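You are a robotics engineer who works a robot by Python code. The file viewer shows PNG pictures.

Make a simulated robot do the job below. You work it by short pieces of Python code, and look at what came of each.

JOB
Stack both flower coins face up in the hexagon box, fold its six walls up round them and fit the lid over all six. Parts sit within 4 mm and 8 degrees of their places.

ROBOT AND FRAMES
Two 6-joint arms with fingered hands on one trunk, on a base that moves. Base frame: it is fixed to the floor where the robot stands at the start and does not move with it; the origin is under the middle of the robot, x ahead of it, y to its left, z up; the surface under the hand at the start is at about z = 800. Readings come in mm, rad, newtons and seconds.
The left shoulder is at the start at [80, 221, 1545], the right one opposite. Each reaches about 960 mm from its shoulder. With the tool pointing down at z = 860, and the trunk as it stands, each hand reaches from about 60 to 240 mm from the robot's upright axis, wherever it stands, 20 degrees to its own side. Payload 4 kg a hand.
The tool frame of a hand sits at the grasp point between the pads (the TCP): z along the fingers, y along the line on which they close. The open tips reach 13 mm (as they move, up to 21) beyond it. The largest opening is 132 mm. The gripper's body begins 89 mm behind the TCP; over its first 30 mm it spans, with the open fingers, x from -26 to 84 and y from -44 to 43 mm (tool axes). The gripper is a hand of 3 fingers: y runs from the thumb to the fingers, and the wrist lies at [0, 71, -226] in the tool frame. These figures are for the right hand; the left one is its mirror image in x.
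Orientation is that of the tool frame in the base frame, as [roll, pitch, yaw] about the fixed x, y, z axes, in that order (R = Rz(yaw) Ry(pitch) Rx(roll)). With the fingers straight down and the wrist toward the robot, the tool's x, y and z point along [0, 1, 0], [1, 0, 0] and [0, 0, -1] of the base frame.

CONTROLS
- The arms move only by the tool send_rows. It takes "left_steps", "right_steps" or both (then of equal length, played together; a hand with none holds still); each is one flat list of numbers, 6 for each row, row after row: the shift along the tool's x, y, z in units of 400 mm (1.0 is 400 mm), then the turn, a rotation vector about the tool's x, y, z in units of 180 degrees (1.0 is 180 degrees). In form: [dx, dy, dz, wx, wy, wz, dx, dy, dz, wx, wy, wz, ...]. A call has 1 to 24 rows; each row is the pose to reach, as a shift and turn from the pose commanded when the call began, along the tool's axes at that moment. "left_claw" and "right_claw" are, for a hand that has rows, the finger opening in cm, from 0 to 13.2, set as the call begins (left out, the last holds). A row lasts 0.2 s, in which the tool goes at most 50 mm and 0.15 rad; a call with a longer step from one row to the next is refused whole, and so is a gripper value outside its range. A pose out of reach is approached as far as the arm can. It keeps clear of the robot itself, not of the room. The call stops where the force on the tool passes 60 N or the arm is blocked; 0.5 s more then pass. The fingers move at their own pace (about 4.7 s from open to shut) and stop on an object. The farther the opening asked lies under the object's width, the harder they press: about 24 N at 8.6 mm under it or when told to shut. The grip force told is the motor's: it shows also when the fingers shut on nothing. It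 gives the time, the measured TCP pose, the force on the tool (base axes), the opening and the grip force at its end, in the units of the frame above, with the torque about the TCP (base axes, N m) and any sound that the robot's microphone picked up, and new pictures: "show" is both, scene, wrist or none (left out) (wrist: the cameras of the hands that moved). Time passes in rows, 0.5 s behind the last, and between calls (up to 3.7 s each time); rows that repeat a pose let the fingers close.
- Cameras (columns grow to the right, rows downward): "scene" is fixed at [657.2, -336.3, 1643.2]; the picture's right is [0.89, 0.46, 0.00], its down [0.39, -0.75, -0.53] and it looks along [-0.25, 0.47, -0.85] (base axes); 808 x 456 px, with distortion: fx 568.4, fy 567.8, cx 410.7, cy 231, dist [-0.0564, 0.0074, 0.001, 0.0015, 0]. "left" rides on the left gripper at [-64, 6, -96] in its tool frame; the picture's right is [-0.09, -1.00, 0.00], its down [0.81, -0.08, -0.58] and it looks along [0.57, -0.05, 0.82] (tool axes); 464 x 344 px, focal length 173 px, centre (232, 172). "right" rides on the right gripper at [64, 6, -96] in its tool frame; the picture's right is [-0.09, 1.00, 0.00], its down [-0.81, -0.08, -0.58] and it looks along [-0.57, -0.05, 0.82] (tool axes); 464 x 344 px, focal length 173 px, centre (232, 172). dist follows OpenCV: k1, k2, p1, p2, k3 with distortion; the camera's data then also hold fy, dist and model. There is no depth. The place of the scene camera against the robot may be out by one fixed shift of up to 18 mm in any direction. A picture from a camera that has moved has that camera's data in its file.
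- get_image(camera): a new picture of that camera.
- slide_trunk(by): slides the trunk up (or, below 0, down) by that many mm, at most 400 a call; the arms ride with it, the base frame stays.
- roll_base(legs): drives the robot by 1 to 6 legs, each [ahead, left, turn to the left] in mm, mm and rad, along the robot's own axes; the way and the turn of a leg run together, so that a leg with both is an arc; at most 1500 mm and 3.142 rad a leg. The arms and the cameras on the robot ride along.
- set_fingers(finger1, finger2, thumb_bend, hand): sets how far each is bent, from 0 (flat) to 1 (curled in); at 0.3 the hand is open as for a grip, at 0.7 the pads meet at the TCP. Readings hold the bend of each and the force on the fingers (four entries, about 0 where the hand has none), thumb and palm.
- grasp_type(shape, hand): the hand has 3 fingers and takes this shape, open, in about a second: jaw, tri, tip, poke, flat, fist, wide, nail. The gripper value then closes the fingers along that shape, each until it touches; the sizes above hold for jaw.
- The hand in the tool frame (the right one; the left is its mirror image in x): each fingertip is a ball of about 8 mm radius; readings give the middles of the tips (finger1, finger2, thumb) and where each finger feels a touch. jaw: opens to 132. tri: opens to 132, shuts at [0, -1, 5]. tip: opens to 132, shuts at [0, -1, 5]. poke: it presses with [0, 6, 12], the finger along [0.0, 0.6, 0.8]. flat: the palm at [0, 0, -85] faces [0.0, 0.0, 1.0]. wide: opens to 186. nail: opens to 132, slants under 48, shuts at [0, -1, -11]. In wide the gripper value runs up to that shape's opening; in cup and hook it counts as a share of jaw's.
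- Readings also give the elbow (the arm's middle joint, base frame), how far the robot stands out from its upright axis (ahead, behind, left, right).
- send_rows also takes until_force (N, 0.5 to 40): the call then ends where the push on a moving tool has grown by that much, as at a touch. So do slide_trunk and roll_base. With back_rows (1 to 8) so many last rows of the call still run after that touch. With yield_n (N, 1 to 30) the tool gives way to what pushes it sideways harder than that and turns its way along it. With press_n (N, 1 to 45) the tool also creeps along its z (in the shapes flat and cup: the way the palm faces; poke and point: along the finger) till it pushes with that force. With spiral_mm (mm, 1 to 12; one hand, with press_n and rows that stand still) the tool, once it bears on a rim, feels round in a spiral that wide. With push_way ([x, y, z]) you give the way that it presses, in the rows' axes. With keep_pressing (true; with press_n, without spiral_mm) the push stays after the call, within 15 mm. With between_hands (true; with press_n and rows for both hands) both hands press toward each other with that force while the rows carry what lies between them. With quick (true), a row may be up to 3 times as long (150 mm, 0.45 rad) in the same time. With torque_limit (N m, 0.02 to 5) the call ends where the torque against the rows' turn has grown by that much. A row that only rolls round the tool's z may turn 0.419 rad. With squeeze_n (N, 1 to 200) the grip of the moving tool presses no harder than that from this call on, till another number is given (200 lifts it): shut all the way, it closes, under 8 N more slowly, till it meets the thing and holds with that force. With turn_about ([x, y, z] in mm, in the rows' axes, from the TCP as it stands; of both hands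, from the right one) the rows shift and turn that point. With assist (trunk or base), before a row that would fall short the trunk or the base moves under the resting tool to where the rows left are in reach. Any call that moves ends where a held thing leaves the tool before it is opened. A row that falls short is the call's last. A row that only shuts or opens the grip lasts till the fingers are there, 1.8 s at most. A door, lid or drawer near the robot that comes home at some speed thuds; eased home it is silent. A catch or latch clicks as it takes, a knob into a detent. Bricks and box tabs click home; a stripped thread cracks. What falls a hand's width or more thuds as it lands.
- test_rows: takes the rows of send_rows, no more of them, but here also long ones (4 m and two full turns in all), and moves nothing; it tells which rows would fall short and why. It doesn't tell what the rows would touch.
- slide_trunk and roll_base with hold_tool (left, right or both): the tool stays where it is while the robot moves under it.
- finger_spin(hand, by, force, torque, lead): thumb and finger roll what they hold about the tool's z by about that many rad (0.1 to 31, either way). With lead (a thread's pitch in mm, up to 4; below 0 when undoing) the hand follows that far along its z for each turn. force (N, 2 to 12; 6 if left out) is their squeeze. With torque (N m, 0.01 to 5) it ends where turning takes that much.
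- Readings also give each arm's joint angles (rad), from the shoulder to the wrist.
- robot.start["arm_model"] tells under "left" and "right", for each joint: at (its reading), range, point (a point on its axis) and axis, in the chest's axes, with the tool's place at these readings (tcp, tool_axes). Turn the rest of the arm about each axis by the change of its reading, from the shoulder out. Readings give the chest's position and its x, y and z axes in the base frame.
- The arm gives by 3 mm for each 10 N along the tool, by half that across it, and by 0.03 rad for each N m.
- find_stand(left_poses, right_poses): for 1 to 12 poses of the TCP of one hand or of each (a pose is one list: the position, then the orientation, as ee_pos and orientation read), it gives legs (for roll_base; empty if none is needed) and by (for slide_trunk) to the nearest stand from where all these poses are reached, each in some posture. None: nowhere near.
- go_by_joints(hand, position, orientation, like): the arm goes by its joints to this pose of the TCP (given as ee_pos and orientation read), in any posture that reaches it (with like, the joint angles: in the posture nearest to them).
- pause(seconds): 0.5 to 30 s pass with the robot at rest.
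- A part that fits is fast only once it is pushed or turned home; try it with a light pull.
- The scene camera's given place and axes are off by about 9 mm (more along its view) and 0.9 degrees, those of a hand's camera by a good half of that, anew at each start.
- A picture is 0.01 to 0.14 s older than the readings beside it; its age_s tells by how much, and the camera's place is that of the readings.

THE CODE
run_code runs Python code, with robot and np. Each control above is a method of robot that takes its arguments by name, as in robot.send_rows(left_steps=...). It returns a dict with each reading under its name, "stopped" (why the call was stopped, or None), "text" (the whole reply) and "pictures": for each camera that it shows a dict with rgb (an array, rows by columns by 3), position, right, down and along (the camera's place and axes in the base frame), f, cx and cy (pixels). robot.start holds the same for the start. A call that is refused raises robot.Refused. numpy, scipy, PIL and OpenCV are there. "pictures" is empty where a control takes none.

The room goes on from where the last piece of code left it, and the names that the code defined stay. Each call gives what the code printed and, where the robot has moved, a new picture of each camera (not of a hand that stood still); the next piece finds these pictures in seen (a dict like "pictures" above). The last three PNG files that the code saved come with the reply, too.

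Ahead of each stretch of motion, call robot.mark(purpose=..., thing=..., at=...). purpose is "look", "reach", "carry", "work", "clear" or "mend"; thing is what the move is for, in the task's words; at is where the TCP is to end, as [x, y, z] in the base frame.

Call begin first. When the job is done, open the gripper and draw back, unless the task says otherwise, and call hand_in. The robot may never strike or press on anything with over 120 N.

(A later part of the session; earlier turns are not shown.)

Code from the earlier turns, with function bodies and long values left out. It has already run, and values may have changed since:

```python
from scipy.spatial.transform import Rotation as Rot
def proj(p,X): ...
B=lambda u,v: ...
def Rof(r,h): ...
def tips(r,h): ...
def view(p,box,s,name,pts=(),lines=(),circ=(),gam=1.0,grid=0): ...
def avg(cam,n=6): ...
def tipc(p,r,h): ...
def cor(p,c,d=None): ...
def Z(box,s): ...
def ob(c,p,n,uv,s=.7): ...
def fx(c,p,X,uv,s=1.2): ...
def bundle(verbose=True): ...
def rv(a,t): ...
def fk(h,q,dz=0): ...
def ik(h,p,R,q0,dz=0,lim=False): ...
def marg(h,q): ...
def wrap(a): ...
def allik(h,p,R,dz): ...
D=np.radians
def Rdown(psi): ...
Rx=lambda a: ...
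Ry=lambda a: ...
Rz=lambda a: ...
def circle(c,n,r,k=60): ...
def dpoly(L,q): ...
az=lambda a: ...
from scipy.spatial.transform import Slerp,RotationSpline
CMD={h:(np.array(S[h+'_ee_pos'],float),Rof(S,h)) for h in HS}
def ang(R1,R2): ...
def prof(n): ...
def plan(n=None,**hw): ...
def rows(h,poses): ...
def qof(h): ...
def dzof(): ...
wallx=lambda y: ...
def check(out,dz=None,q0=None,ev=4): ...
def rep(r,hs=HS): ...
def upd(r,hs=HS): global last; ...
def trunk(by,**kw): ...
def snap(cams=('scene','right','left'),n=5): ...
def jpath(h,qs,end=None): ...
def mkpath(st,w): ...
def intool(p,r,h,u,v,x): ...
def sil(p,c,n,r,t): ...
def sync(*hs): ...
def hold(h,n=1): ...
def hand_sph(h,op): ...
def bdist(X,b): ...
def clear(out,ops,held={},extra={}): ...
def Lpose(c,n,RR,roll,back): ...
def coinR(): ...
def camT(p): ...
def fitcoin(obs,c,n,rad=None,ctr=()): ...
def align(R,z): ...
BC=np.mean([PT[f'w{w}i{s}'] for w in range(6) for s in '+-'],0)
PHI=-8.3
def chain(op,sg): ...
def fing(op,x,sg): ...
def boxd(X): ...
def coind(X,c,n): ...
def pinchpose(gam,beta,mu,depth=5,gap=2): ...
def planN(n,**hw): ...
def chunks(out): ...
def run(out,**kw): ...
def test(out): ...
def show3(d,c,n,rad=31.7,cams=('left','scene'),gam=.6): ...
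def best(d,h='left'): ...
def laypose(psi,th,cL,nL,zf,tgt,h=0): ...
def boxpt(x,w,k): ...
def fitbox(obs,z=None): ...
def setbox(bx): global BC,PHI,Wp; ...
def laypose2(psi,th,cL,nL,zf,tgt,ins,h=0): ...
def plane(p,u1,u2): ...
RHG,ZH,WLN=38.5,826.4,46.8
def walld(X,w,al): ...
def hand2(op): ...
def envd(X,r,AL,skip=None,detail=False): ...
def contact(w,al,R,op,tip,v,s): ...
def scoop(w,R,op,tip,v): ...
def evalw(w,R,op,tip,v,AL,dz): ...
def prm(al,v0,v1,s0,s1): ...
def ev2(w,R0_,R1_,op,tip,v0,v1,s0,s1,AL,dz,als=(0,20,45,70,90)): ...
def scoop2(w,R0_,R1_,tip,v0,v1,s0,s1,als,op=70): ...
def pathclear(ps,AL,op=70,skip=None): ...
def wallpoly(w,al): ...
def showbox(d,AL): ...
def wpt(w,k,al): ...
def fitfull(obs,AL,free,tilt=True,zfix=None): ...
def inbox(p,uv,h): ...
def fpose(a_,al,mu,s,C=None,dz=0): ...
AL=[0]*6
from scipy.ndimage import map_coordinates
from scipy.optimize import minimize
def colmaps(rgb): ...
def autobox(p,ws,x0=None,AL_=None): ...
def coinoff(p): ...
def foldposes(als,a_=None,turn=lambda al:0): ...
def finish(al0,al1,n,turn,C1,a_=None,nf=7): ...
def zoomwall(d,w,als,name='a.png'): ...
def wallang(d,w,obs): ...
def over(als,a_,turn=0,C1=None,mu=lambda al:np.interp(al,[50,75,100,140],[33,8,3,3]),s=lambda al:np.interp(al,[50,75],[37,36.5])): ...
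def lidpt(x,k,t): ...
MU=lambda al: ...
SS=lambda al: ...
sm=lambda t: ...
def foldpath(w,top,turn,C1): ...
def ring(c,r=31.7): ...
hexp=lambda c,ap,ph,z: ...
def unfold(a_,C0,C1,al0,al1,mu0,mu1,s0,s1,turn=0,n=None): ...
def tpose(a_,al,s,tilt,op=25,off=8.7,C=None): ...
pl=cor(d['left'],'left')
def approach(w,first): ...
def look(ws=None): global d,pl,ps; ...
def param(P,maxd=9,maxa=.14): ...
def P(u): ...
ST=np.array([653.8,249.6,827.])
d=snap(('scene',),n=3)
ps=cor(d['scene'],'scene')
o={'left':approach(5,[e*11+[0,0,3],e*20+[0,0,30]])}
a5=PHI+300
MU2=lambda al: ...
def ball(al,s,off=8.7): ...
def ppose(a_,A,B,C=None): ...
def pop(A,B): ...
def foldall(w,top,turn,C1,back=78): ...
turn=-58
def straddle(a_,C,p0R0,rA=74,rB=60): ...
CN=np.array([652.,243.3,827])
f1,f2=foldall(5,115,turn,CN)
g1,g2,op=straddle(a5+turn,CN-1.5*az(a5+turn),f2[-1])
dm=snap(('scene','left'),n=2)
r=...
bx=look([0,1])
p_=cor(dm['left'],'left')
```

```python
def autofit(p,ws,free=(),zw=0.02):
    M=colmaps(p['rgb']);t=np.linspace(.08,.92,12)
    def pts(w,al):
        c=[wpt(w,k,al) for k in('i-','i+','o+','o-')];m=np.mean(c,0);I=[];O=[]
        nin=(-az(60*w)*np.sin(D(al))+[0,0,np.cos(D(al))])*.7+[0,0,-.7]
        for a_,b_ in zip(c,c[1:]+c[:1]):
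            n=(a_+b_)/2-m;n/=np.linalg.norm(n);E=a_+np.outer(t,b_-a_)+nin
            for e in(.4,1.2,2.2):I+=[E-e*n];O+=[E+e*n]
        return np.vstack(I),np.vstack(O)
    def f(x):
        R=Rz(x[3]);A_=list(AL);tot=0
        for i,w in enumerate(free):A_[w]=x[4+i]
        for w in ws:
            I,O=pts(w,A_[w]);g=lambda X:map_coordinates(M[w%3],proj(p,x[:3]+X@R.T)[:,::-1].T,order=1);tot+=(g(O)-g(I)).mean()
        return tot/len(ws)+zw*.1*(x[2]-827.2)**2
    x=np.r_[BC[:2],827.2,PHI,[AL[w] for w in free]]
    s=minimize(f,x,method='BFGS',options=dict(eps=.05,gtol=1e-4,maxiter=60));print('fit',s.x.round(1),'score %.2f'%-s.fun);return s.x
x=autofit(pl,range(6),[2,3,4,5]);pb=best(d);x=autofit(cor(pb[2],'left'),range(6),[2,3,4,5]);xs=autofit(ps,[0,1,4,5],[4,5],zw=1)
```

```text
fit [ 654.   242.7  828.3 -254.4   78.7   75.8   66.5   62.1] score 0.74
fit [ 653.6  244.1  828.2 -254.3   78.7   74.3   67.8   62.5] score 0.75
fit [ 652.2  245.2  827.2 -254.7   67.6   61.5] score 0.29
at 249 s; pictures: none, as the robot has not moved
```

```python
setbox([652.7,244.5,827,-254.6]);AL[:]=[0,0,79.5,75.5,67,62];aP=PHI+300
def lerp(P0,P1,ss):
    sl=Slerp([0,1],Rot.from_matrix([P0[1],P1[1]]));return [(P0[0]+(P1[0]-P0[0])*s,sl(min(max(s,0),1)).as_matrix()) for s in ss]
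Pd=ppose(aP,(74,37),(60,38));Pm=ppose(aP,ball(90,39),ball(98,38.5));A1,B1=ball(112,38),ball(141,30.5);P1=ppose(aP,A1,B1)
print(pop(ball(90,39),ball(98,38.5)),pop(A1,B1))
q1=lerp(CMD['left'],Pd,prof(4));q1=[(np.r_[Pd[0][:2],p[2]],R) for p,R in q1];pathclear(q1,AL,117);pathclear([P1],[0,0,141,75,67,112],pop(A1,B1))
robot.mark(purpose='reach',thing='the two purple walls of the hexagon box',at=Pd[0].round().tolist())
r=run({'left':q1})
robot.mark(purpose='work',thing='the two purple walls of the hexagon box',at=P1[0].round().tolist())
if not r['stopped']:r=run({'left':lerp(Pd,Pm,prof(5))},left_claw=pop(ball(90,39),ball(98,38.5))/10)
dm=snap(('left',),n=2)
if not r['stopped']:r=run({'left':[ppose(aP,ball(90+22*u,39-u),ball(98+43*u,38.5-8*u)) for u in np.arange(1,8)/7]},left_claw=pop(A1,B1)/10)
AL[2]=141;AL[5]=112;look()
p_=cor(dm['left'],'left');view(p_,(0,0,464,344),2,'c.png',lines=[proj(p_,wallpoly(w,[0,0,98,75,67,90][w])) for w in range(6)],gam=.6,grid=50)
```

```text
72.15780283976355 37.276834237269526
{'w2': (3.5, 3), 'w5': (3.9, 3)}
{'base': (8.3, 0), 'w2': (-1.4, 0), 'w3': (10.7, 0), 'w5': (0.0, 0)}
t 249.7 stopped: None chest [3.6, 0.2, 1394.4] {}
  left pos [658.0, 249.1, 868.2] err [ 0.6 -0.2 -0.4] 0.009 F [-1.1, -0.3, -0.1] open 115.3 grip 0.0 [0.0, 0.0, 0.0, 0.0, 0.0, 0.0] [[-11.9, 65.8, 4.7], [11.9, 65.7, 5.0], [0.2, -68.2, 4.0]]
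t 252.2 stopped: None chest [3.6, 0.2, 1394.4] {}
  left pos [655.6, 246.9, 869.7] err [ 1.2  0.7 -0.6] 0.005 F [-0.2, 0.0, 0.4] open 69.1 grip 0.6 [0.1, 0.1, 0.0, 0.1, 0.2, 0.1] [[-12.0, 43.5, 4.9], [12.2, 42.8, 5.1], [0.1, -44.0, 3.2]]
snap 55
t 254.2 stopped: None chest [2.6, -0.6, 1394.3] {}
  left pos [654.9, 248.1, 864.7] err [-1.1  0.3  1.6] 0.003 F [-1.0, 0.1, 1.3] open 32.6 grip 1.0 [0.0, 0.8, 0.0, 0.0, 0.1, 0.0] [[-11.1, 23.7, 5.1], [11.8, 23.0, 5.1], [0.5, -24.3, 3.8]]
snap 56
at 255 s; pictures: scene, left, a.png, b.png, c.png
```

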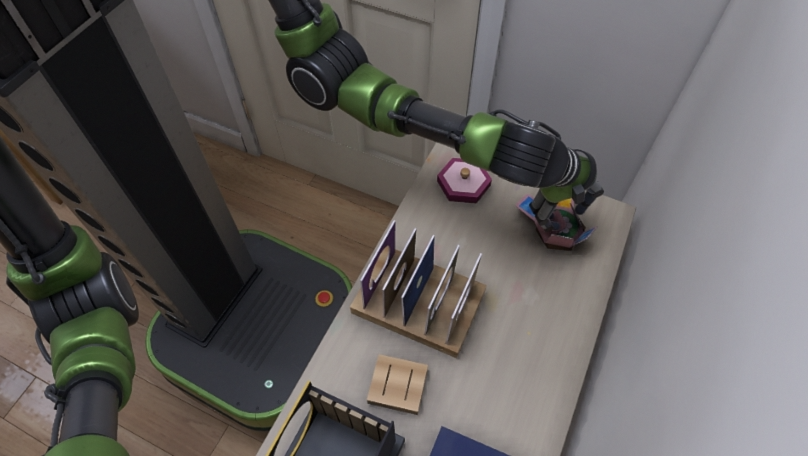

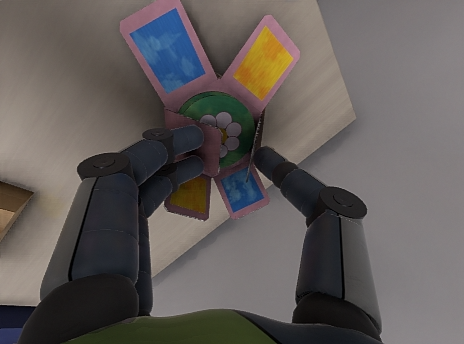

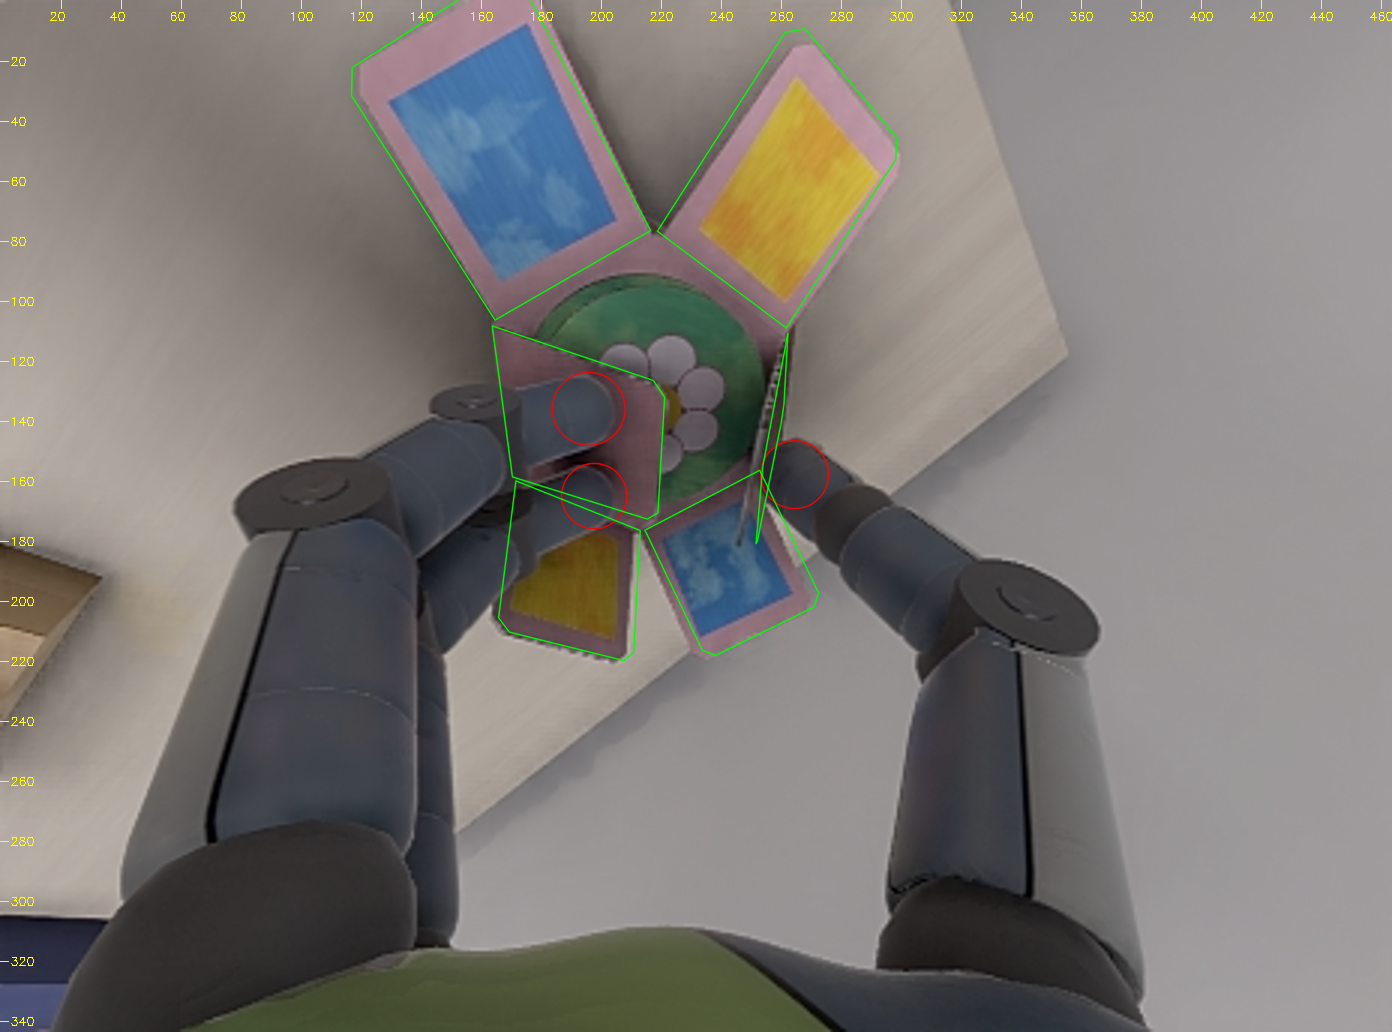

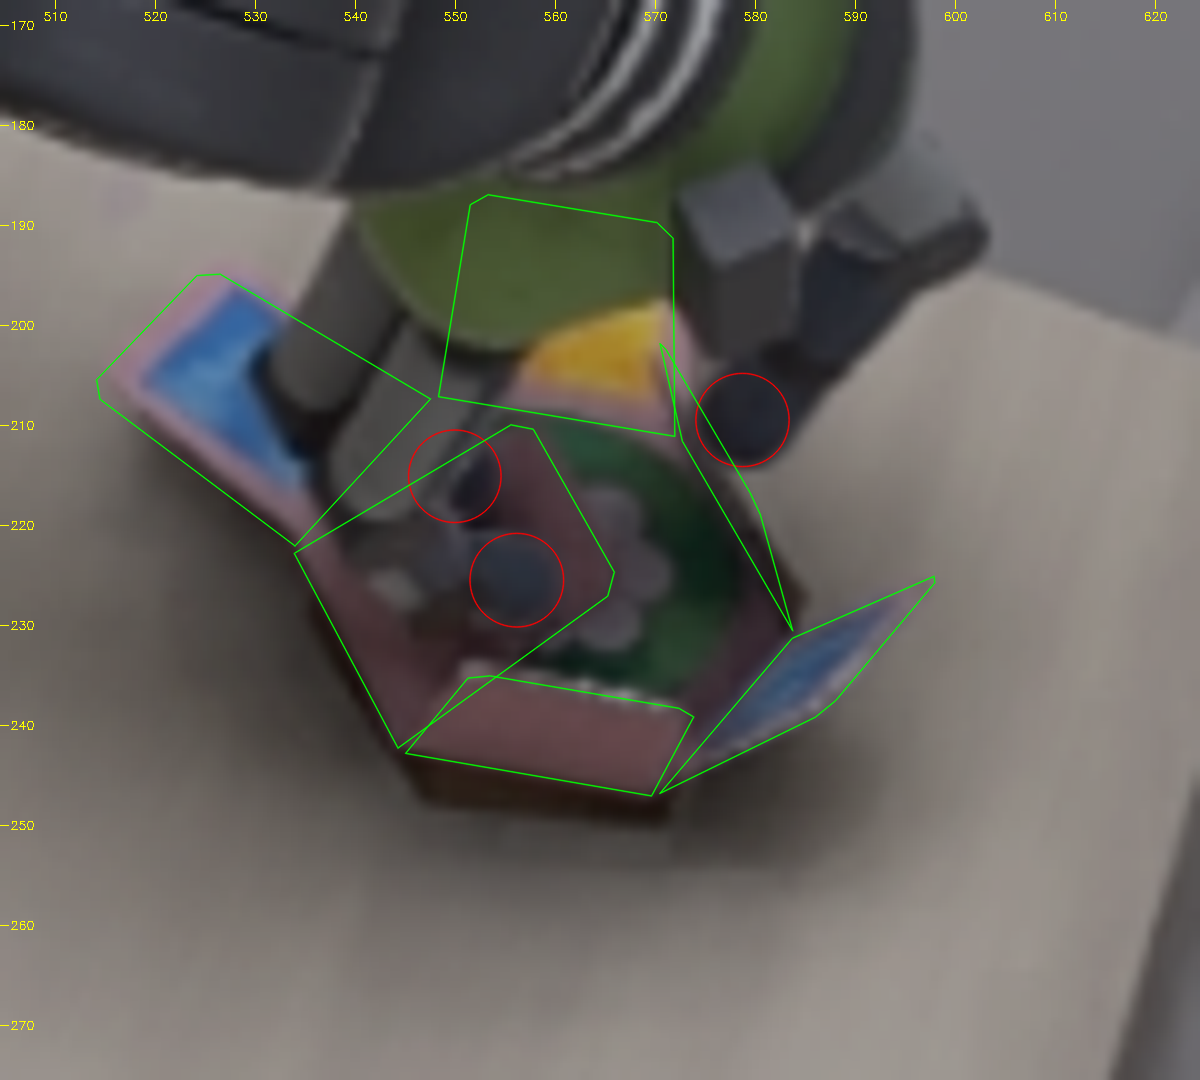

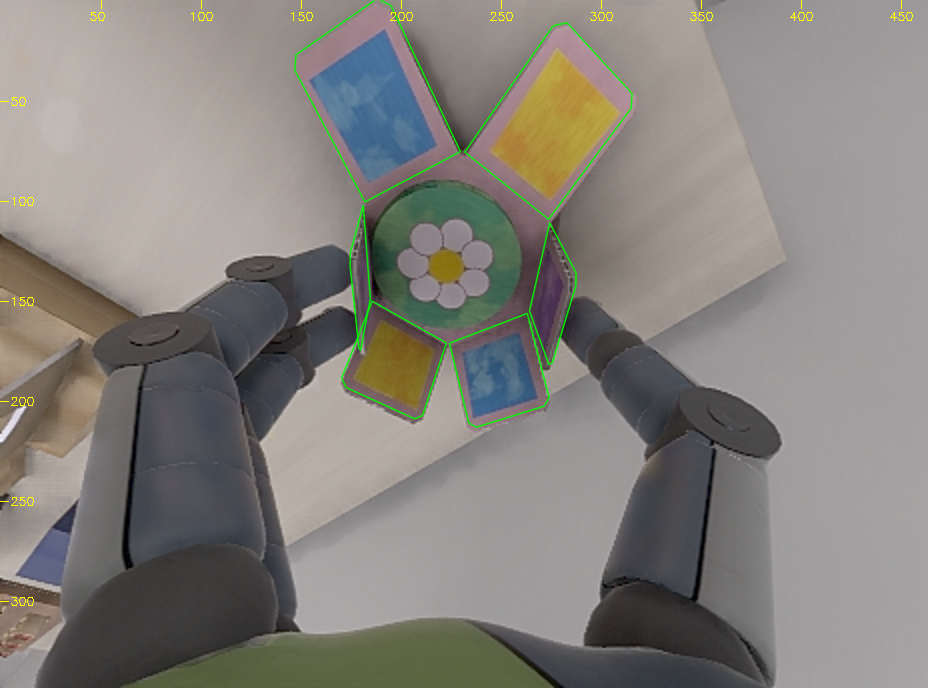

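```python
def wpoly(x,w,al):return np.r_[x[:2],x[2]-.7]+np.array([wpt(w,k,al) for k in('h-','c-','t-','t+','c+','h+','h-')])@Rz(x[3]).T
def zoompair(x,spec,box=(150,80,290,200),name='a.png',coins=()):
    view(pl,box,9,name,lines=[proj(pl,wpoly(x,w,al)) for w,al in spec]+[proj(pl,x[:3]+ring(c)@Rz(x[3]).T) for c in coins],gam=.5,grid=10)
x=autofit(pl,[0,1,3,4]);zoompair(x,[(2,141),(5,119)],coins=[(0,0,5.3)])
```

```text
fit [ 652.8  243.4  827.5 -256.4] score 0.73
at 255 s; pictures: a.png
```

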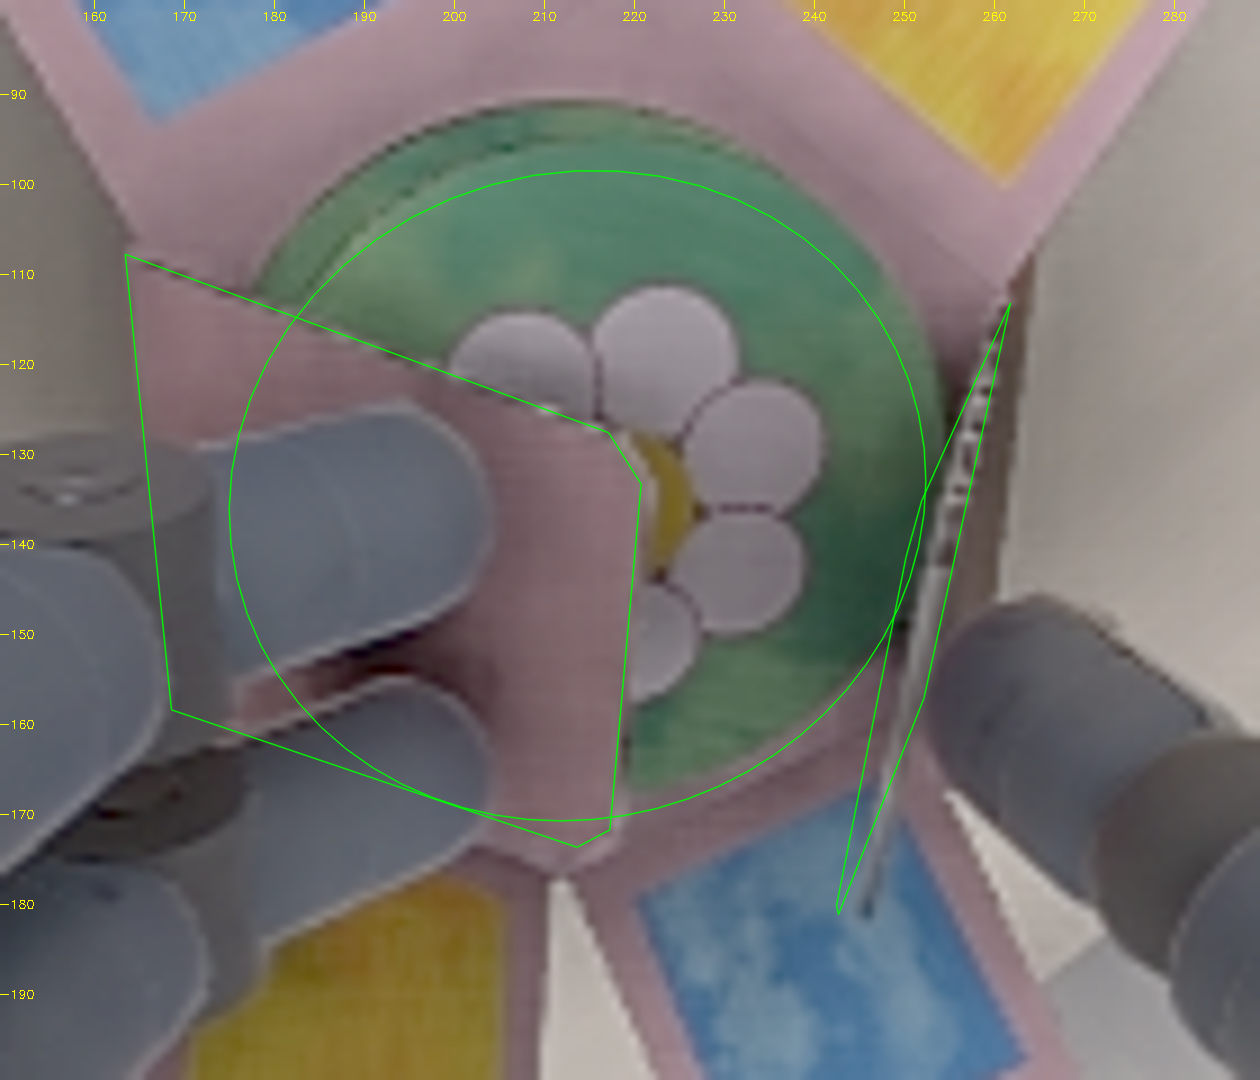

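```python
from scipy.optimize import brentq
def rock(a_,S0,S1,n,C=None):
    dist=pop(ball(*S0[:2]),ball(*S0[2:]));out=[]
    for u in prof(n):
        S=np.array(S0,float)+(np.array(S1,float)-S0)*u
        e=brentq(lambda e:pop(ball(S[0]+e,S[1]),ball(S[2]+e,S[3]))-dist,-8,8);out.append(ppose(a_,ball(S[0]+e,S[1]),ball(S[2]+e,S[3]),C))
    print('end corr %.1f'%e);return out
S0=(116.5,38.7,141.5,32);S1=(142,30.5,118.5,37.3)
print(ppose(aP,ball(*S0[:2]),ball(*S0[2:]))[0],CMD['left'][0])
q=rock(aP,S0,S1,8);check({'left':q},ev=8);clear({'left':q},dict(left=33,right=18))
r=upd(robot.pause(seconds=3),('left',))
robot.mark(purpose='work',thing='the two purple walls of the hexagon box',at=q[-1][0].round().tolist())
r=run({'left':q});AL[2]=118.5;AL[5]=142;look()
x=autofit(pl,[0,1,3,4]);zoompair(x,[(2,118.5),(5,142)],coins=[(0,0,5.3)])
```

```text
[655.269 247.105 863.515] [655.964 247.81  863.126]
end corr 0.2
left 0 [655. 247. 864.] [-0.12  0.31  1.42 -0.75 -1.18 -2.14] 
left 7 [650. 242. 862.] [ 0.02  0.5   1.22 -0.33 -1.39 -2.36] 
left rows 8 min margin 0.62 wall 55
{'l wall': (52, 7)}
t 257.6 stopped: None chest [2.6, -0.5, 1394.3] {}
  left pos [654.8, 248.2, 864.4] err [-1.2  0.4  1.3] 0.004 F [0.2, -0.3, 0.4] open 36.9 grip 0.1 [0.0, 0.2, 0.0, 0.0, 0.1, 0.1] [[-11.8, 26.1, 4.8], [11.9, 25.8, 5.1], [0.3, -26.8, 4.3]]
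t 259.8 stopped: None chest [2.9, -0.4, 1394.3] {}
  left pos [650.1, 242.0, 862.5] err [-0.2 -0.   0.2] 0.002 F [0.1, -0.4, 0.7] open 35.4 grip 0.3 [0.0, 0.1, 0.1, 0.0, 0.2, 0.0] [[-11.8, 26.1, 4.8], [11.6, 25.1, 5.0], [-0.3, -26.1, 4.0]]
snap 57
fit [ 651.5  241.2  828.6 -256.1] score 0.75
at 260 s; pictures: scene, left, b.png, a.png
```

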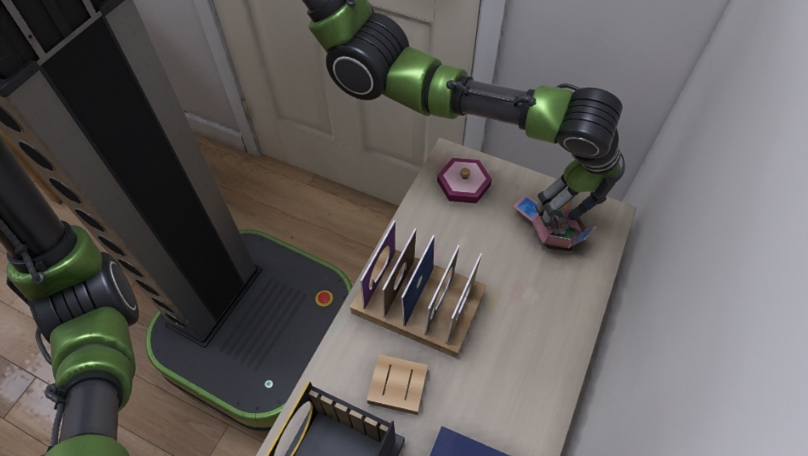

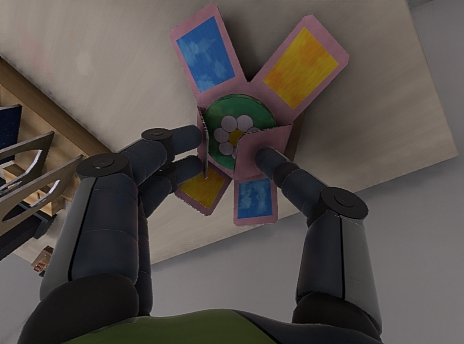

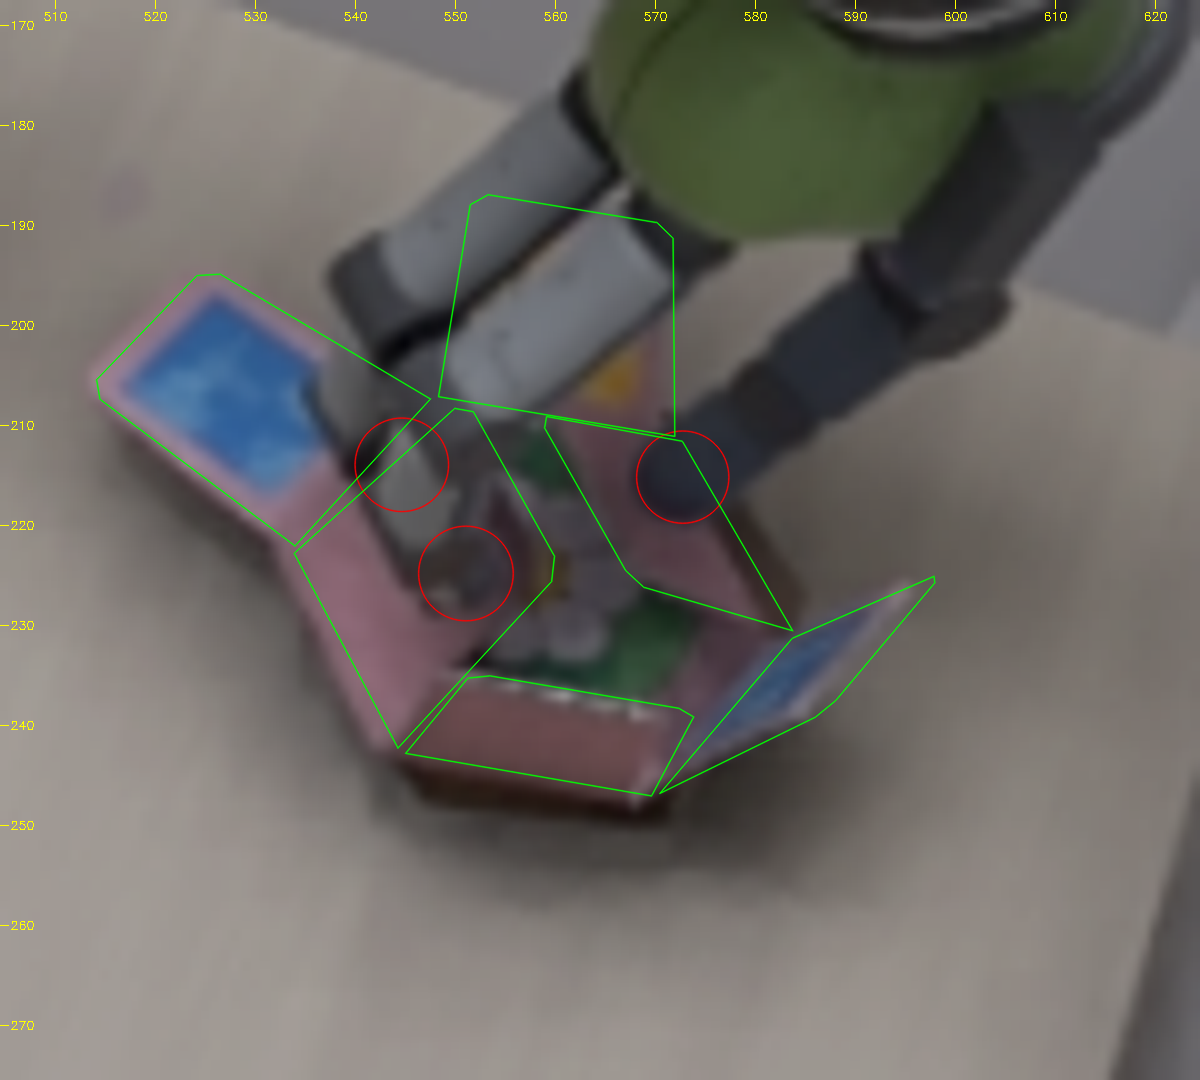

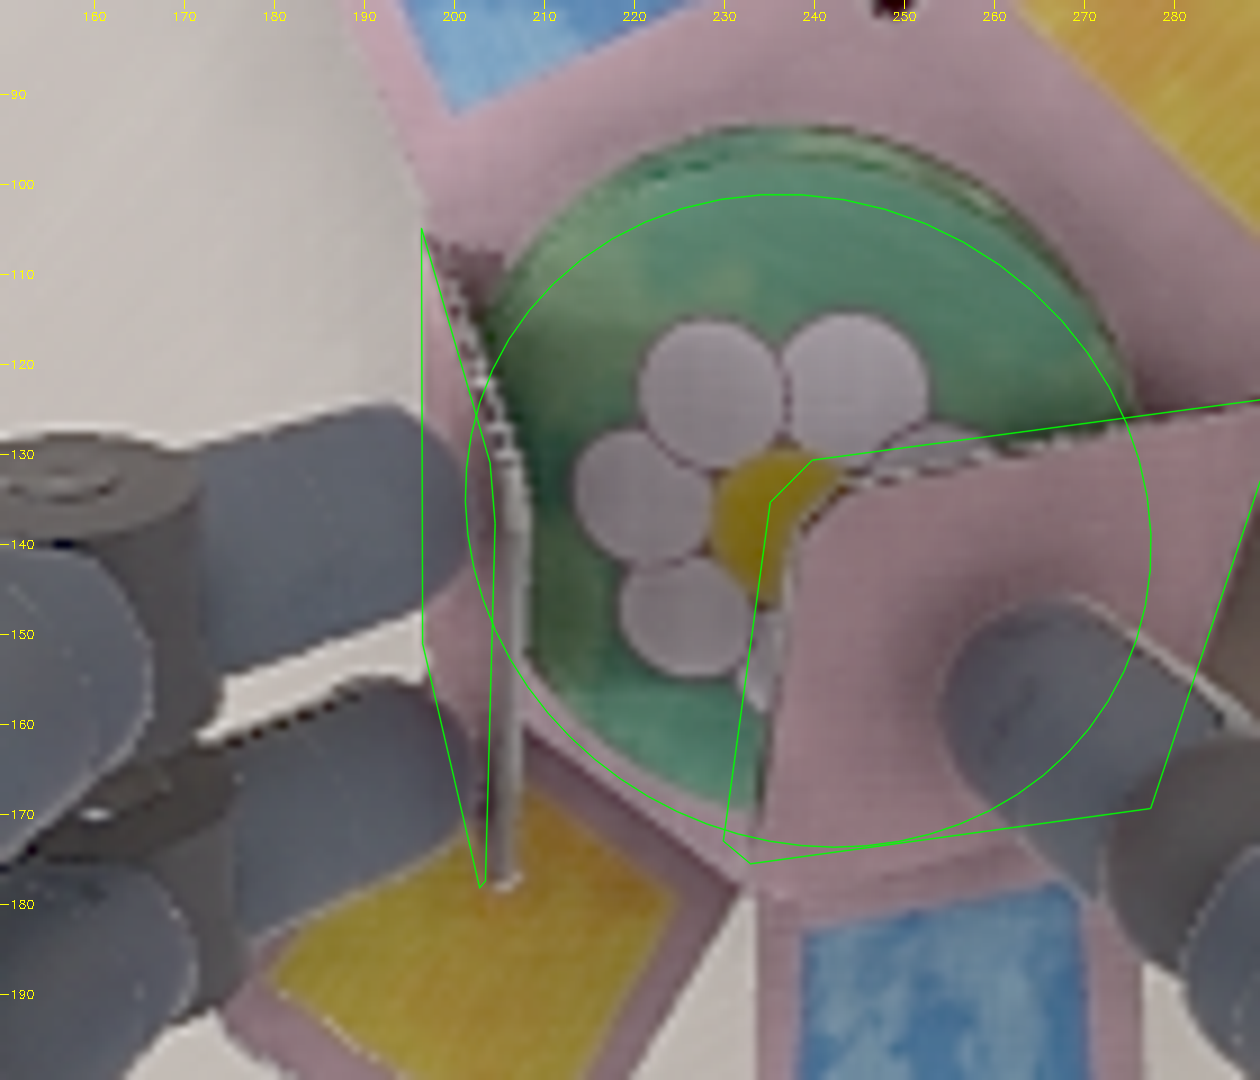

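```python
A2=ball(142,30.5)+[-1,-3];B2=ball(118.5,37.3)+[1,-1]
r=run({'left':lerp(CMD['left'],ppose(aP,A2,B2),[.5,1])});look()
x=autofit(pl,[0,1,3,4]);zoompair(x,[(2,118.5),(5,142)],coins=[(0,0,5.3)],box=(170,80,310,200))
```

```text
t 260.6 stopped: None chest [3.1, -0.3, 1394.3] {}
  left pos [649.1, 241.4, 859.6] err [-0.6 -0.  -0.7] 0.003 F [1.0, 0.2, 1.6] open 36.7 grip 0.9 [0.0, 0.1, 0.0, 0.0, 1.2, 0.1] [[-11.8, 26.1, 4.8], [11.9, 26.7, 5.1], [-0.3, -26.5, 4.4]]
snap 58
fit [ 652.   241.5  828.1 -256. ] score 0.76
at 261 s; pictures: scene, b.png, a.png
```

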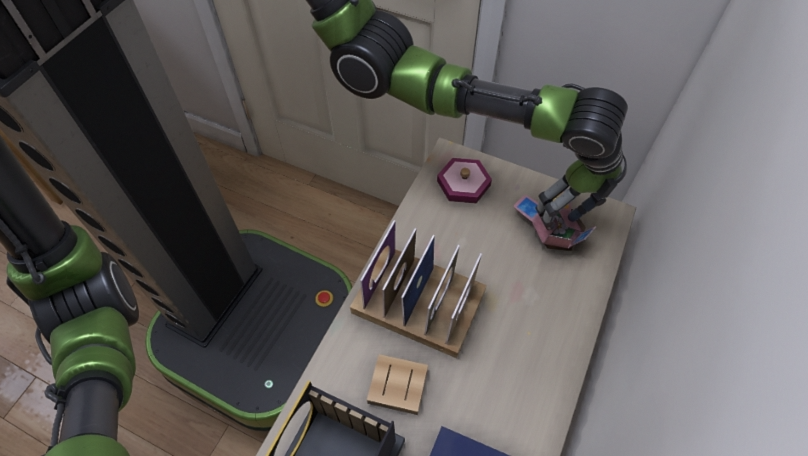

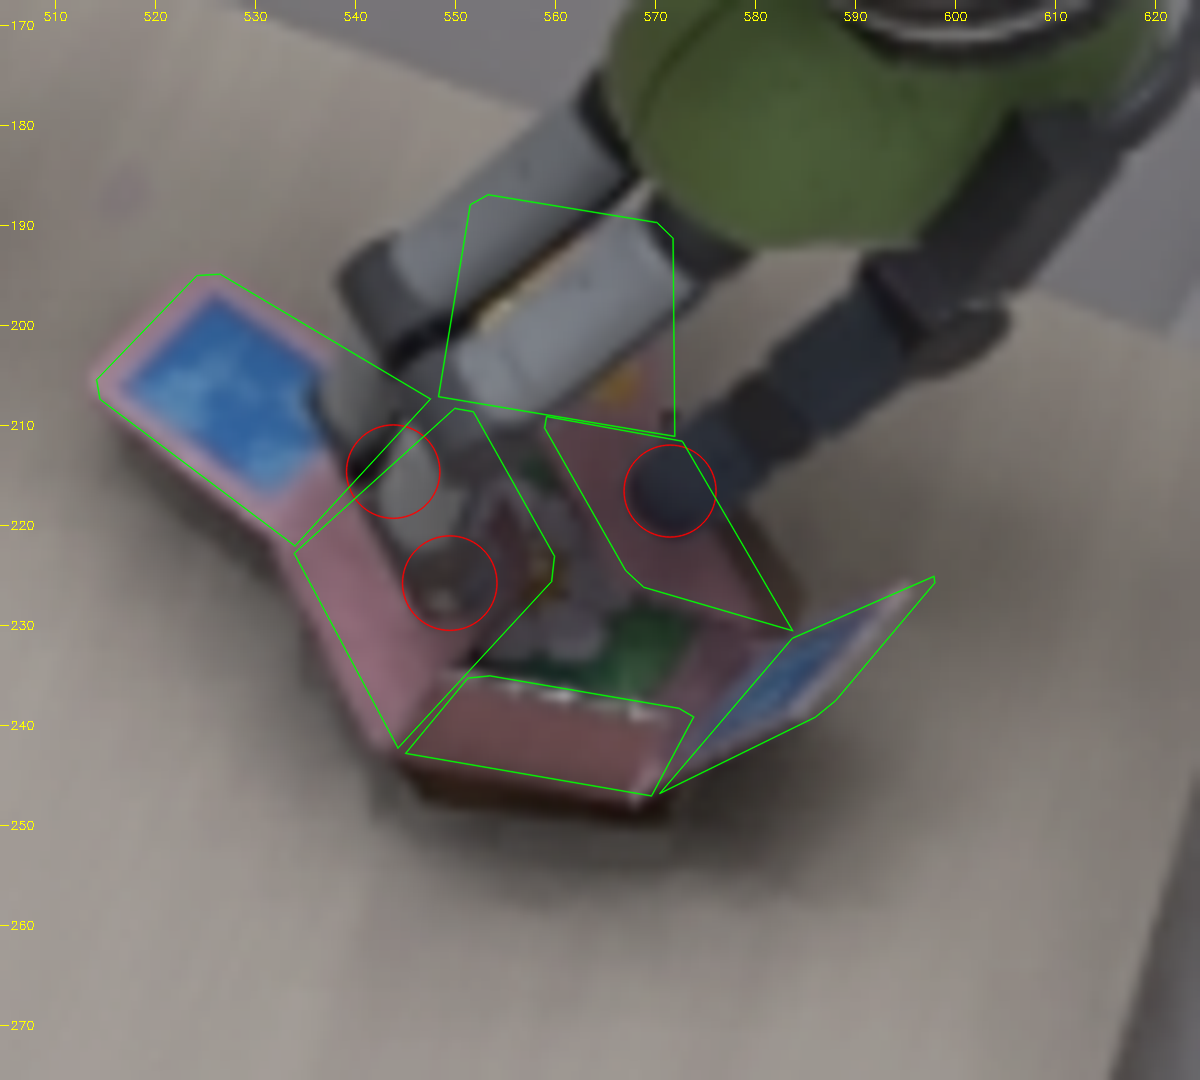

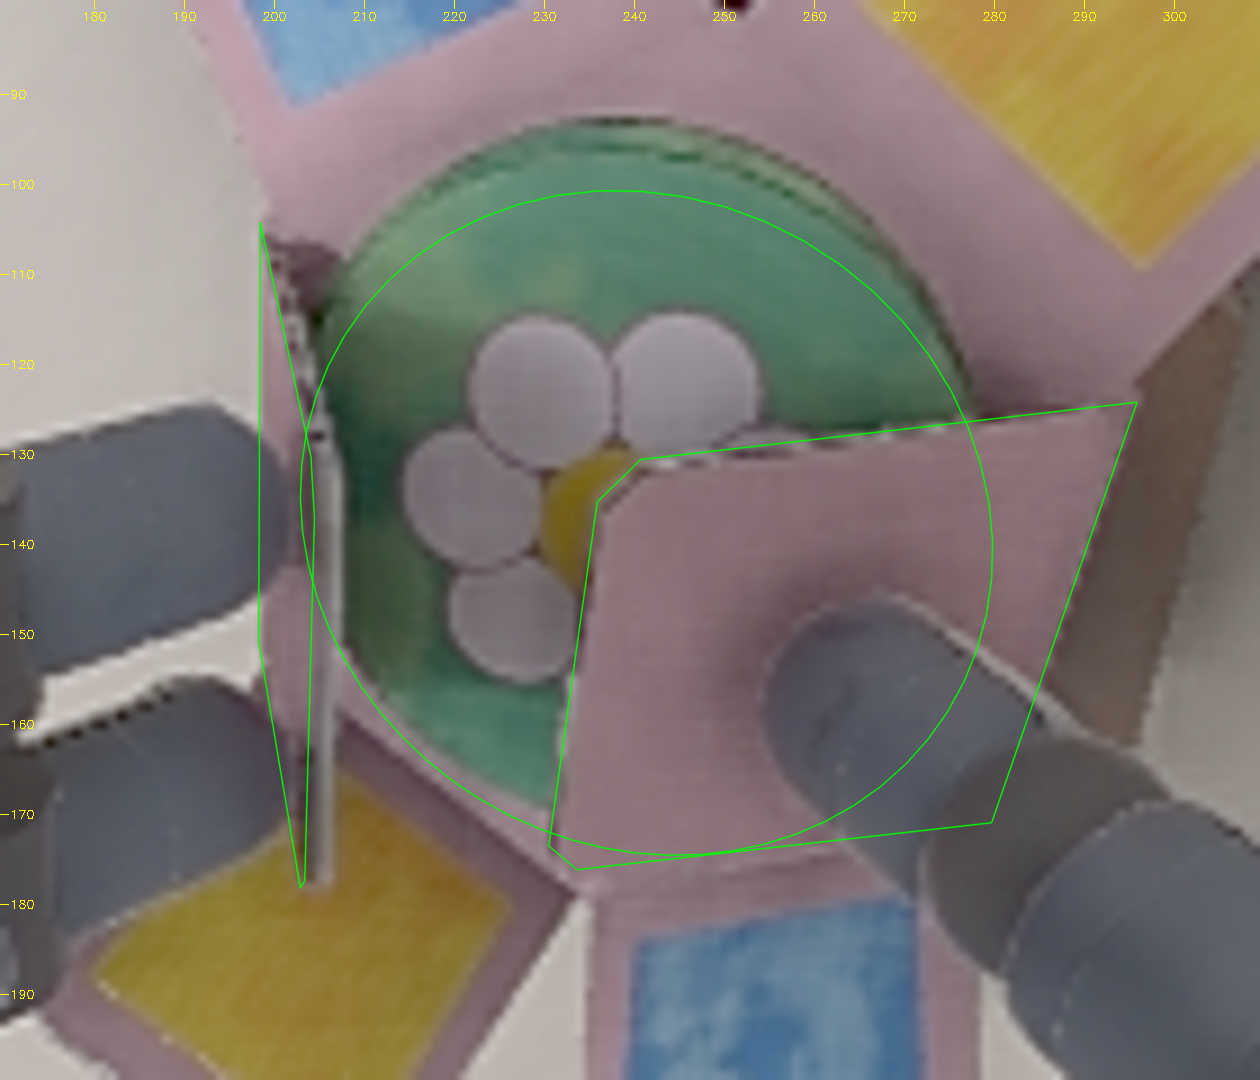

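```python
r=upd(robot.pause(seconds=4),('left',))
setbox([651,242.5,827,-256])
Pe=ppose(aP,(47,34),(47,35));Pu=ppose(aP,(47,62),(47,62))
robot.mark(purpose='clear',thing='the two purple walls of the hexagon box',at=Pe[0].round().tolist())
r=run({'left':lerp(CMD['left'],Pe,np.arange(1,9)/8)},left_claw=9.4)
AL[2]=88;AL[5]=88;look();x=autofit(pl,range(6),[2,3,4,5]);zoompair(x,[(2,90),(5,90)],coins=[(0,0,5.3)],box=(160,80,300,200))
```

```text
t 264.6 stopped: None chest [2.9, -0.3, 1394.3] {}
  left pos [648.7, 241.6, 859.5] err [-1.   0.2 -0.8] 0.003 F [0.4, 0.6, 0.9] open 36.8 grip 0.4 [0.1, 0.1, 0.0, 0.0, 0.9, 0.0] [[-11.8, 26.1, 4.8], [11.9, 26.7, 5.1], [-0.3, -26.5, 4.4]]
t 266.9 stopped: None chest [2.9, -0.4, 1394.3] {}
  left pos [650.7, 242.4, 865.6] err [-0.1  0.1 -0. ] 0.002 F [0.8, 0.0, 0.1] open 95.2 grip 0.1 [0.0, 0.0, 0.0, 0.1, 0.0, 0.1] [[-12.1, 54.8, 4.8], [11.8, 54.4, 5.2], [0.5, -55.9, 3.9]]
snap 59
fit [ 651.8  240.8  828.1 -255.9   83.1   74.4   67.9   81.9] score 0.76
at 267 s; pictures: scene, left, b.png, a.png
```

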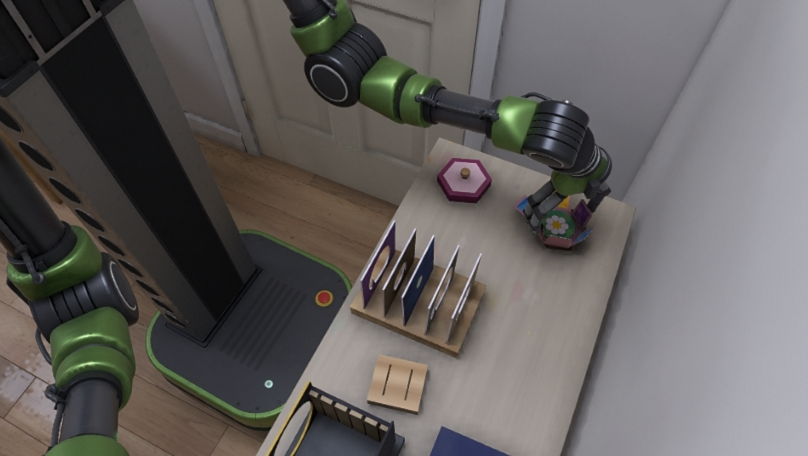

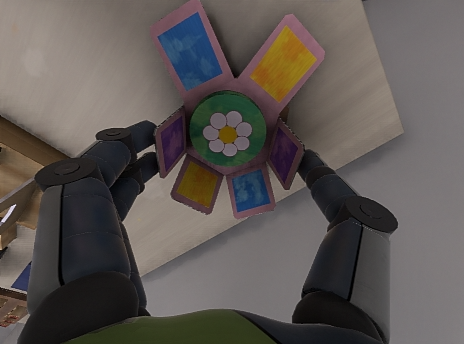

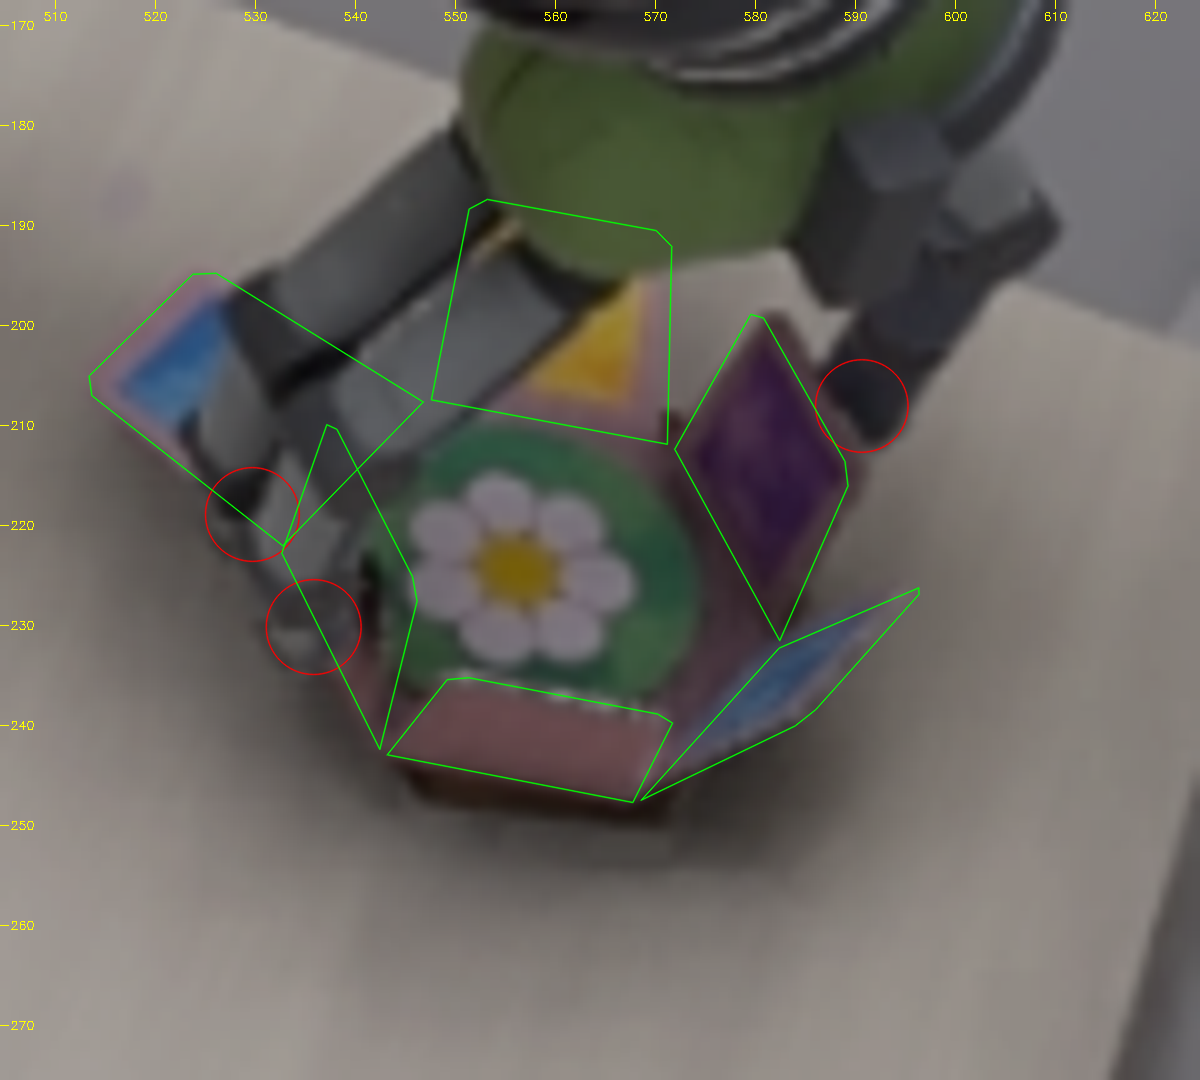

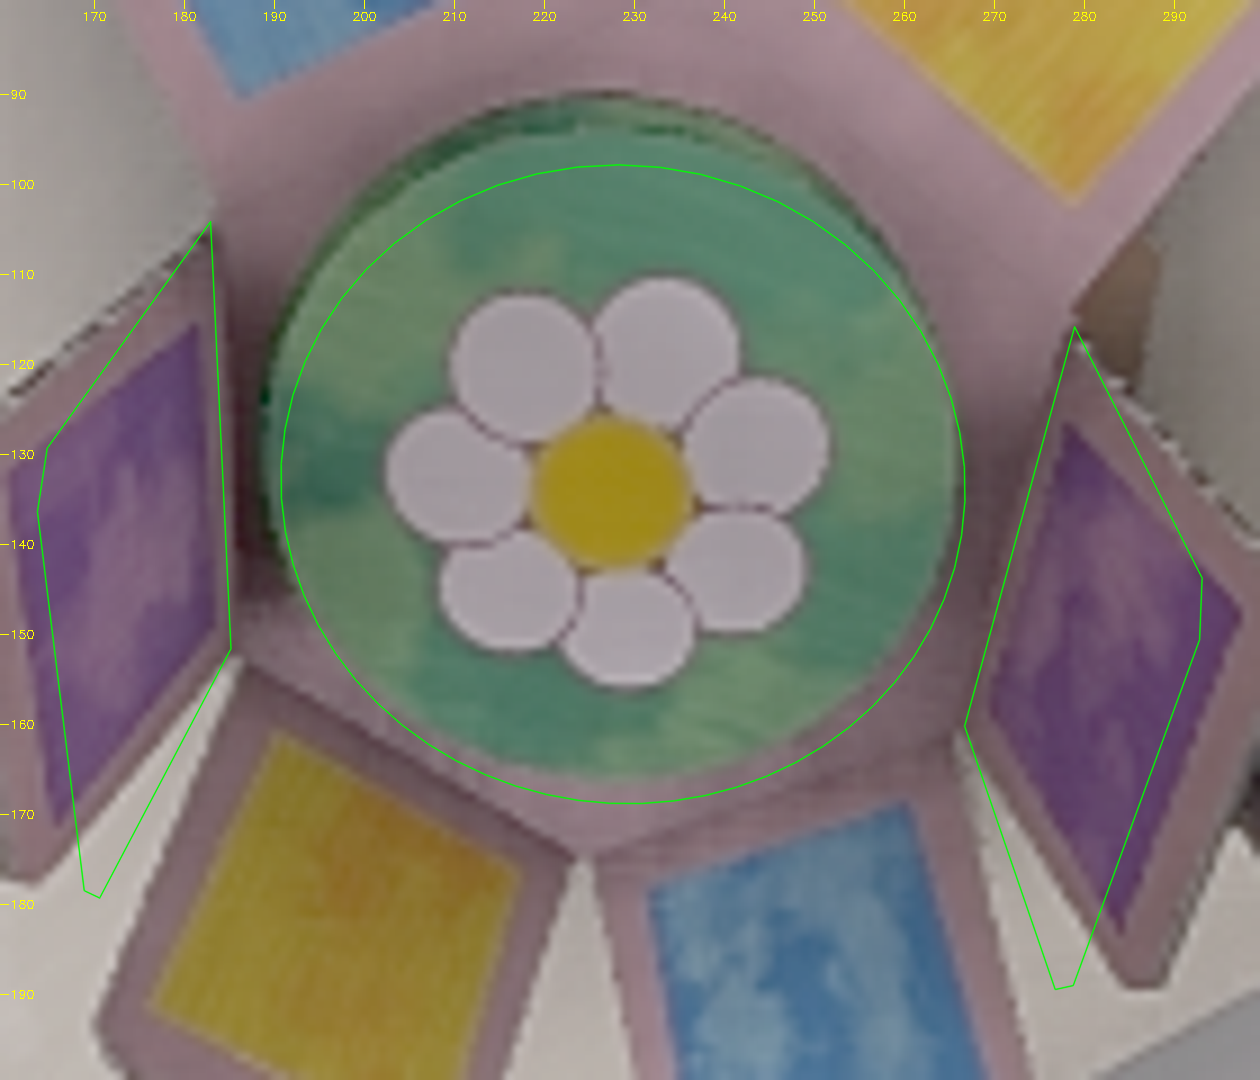

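```python
AL[2]=83;AL[5]=82
xb=autofit(cor(best(d)[2],'left'),range(6),[2,3,4,5]);xs=autofit(ps,[0,1,4,5],[4,5],zw=1)
setbox([(xb[0]+xs[0])/2,(xb[1]+xs[1])/2,827,xb[3]]);coinoff(ps)
def approach2(w):
    a_=PHI+60*w;p0,R0=CMD['left'];Pa,Rf=fpose(a_,0,52,47);Pin=fpose(a_,0,52,33.5)[0];sl=Slerp([0,1],Rot.from_matrix([R0,Rf]))
    mid=np.r_[(p0[:2]*.15+Pa[:2]*.85),p0[2]-10]
    o1=plan(n=15,left=[(np.r_[p0[:2]*.55+Pa[:2]*.45,p0[2]+2],sl(.35).as_matrix()),(mid,sl(.7).as_matrix()),(Pa+[0,0,2],Rf)])['left']
    return o1+[(Pa+(Pin-Pa)*s+[0,0,2*max(0,1-2.5*s)],Rf) for s in prof(4)]
sv=CMD['left'];up=[(sv[0]+[0,0,z],sv[1]) for z in(12,30)];CMD['left']=up[-1];o={'left':approach2(0)};CMD['left']=sv
pathclear(up,AL,95);pathclear(o['left'],AL,lambda i:max(25,95-25*.2*(i+1)));check(o,ev=30);clear(o,dict(left=60,right=18));print([p.round(0).tolist() for p,R in o['left']])
```

```text
fit [ 650.9  241.3  828.  -255.9   83.    75.4   67.    81.9] score 0.76
fit [ 649.5  242.7  827.2 -256.1   67.3   81.9] score 0.24
coin offset [-2.9  0.3] in box [1.  2.8] area 36.0
{'w2': (2.3, 0), 'w5': (3.0, 0)}
{'w2': (11.7, 1), 'w5': (9.5, 2), 'w0': (3.3, 16), 'table': (3.5, 18), 'base': (12.8, 18)}
left 0 [650. 244. 896.] [-0.05  0.41  1.44 -0.5  -1.38 -2.31] 
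left 18 [632. 315. 830.] [ 0.32  0.51  1.07 -0.03 -1.58 -1.64] 
left rows 19 min margin 0.36 wall 59
{}
[[650.0, 244.0, 896.0], [649.0, 249.0, 896.0], [647.0, 257.0, 897.0], [645.0, 266.0, 897.0], [642.0, 275.0, 898.0], [640.0, 283.0, 898.0], [638.0, 292.0, 896.0], [635.0, 301.0, 894.0], [633.0, 309.0, 890.0], [632.0, 315.0, 885.0], [631.0, 320.0, 876.0], [630.0, 324.0, 861.0], [629.0, 326.0, 845.0], [629.0, 327.0, 835.0], [629.0, 328.0, 832.0], [629.0, 326.0, 831.0], [630.0, 321.0, 830.0], [632.0, 316.0, 830.0], [632.0, 315.0, 830.0]]
at 267 s; pictures: none, as the robot has not moved
```

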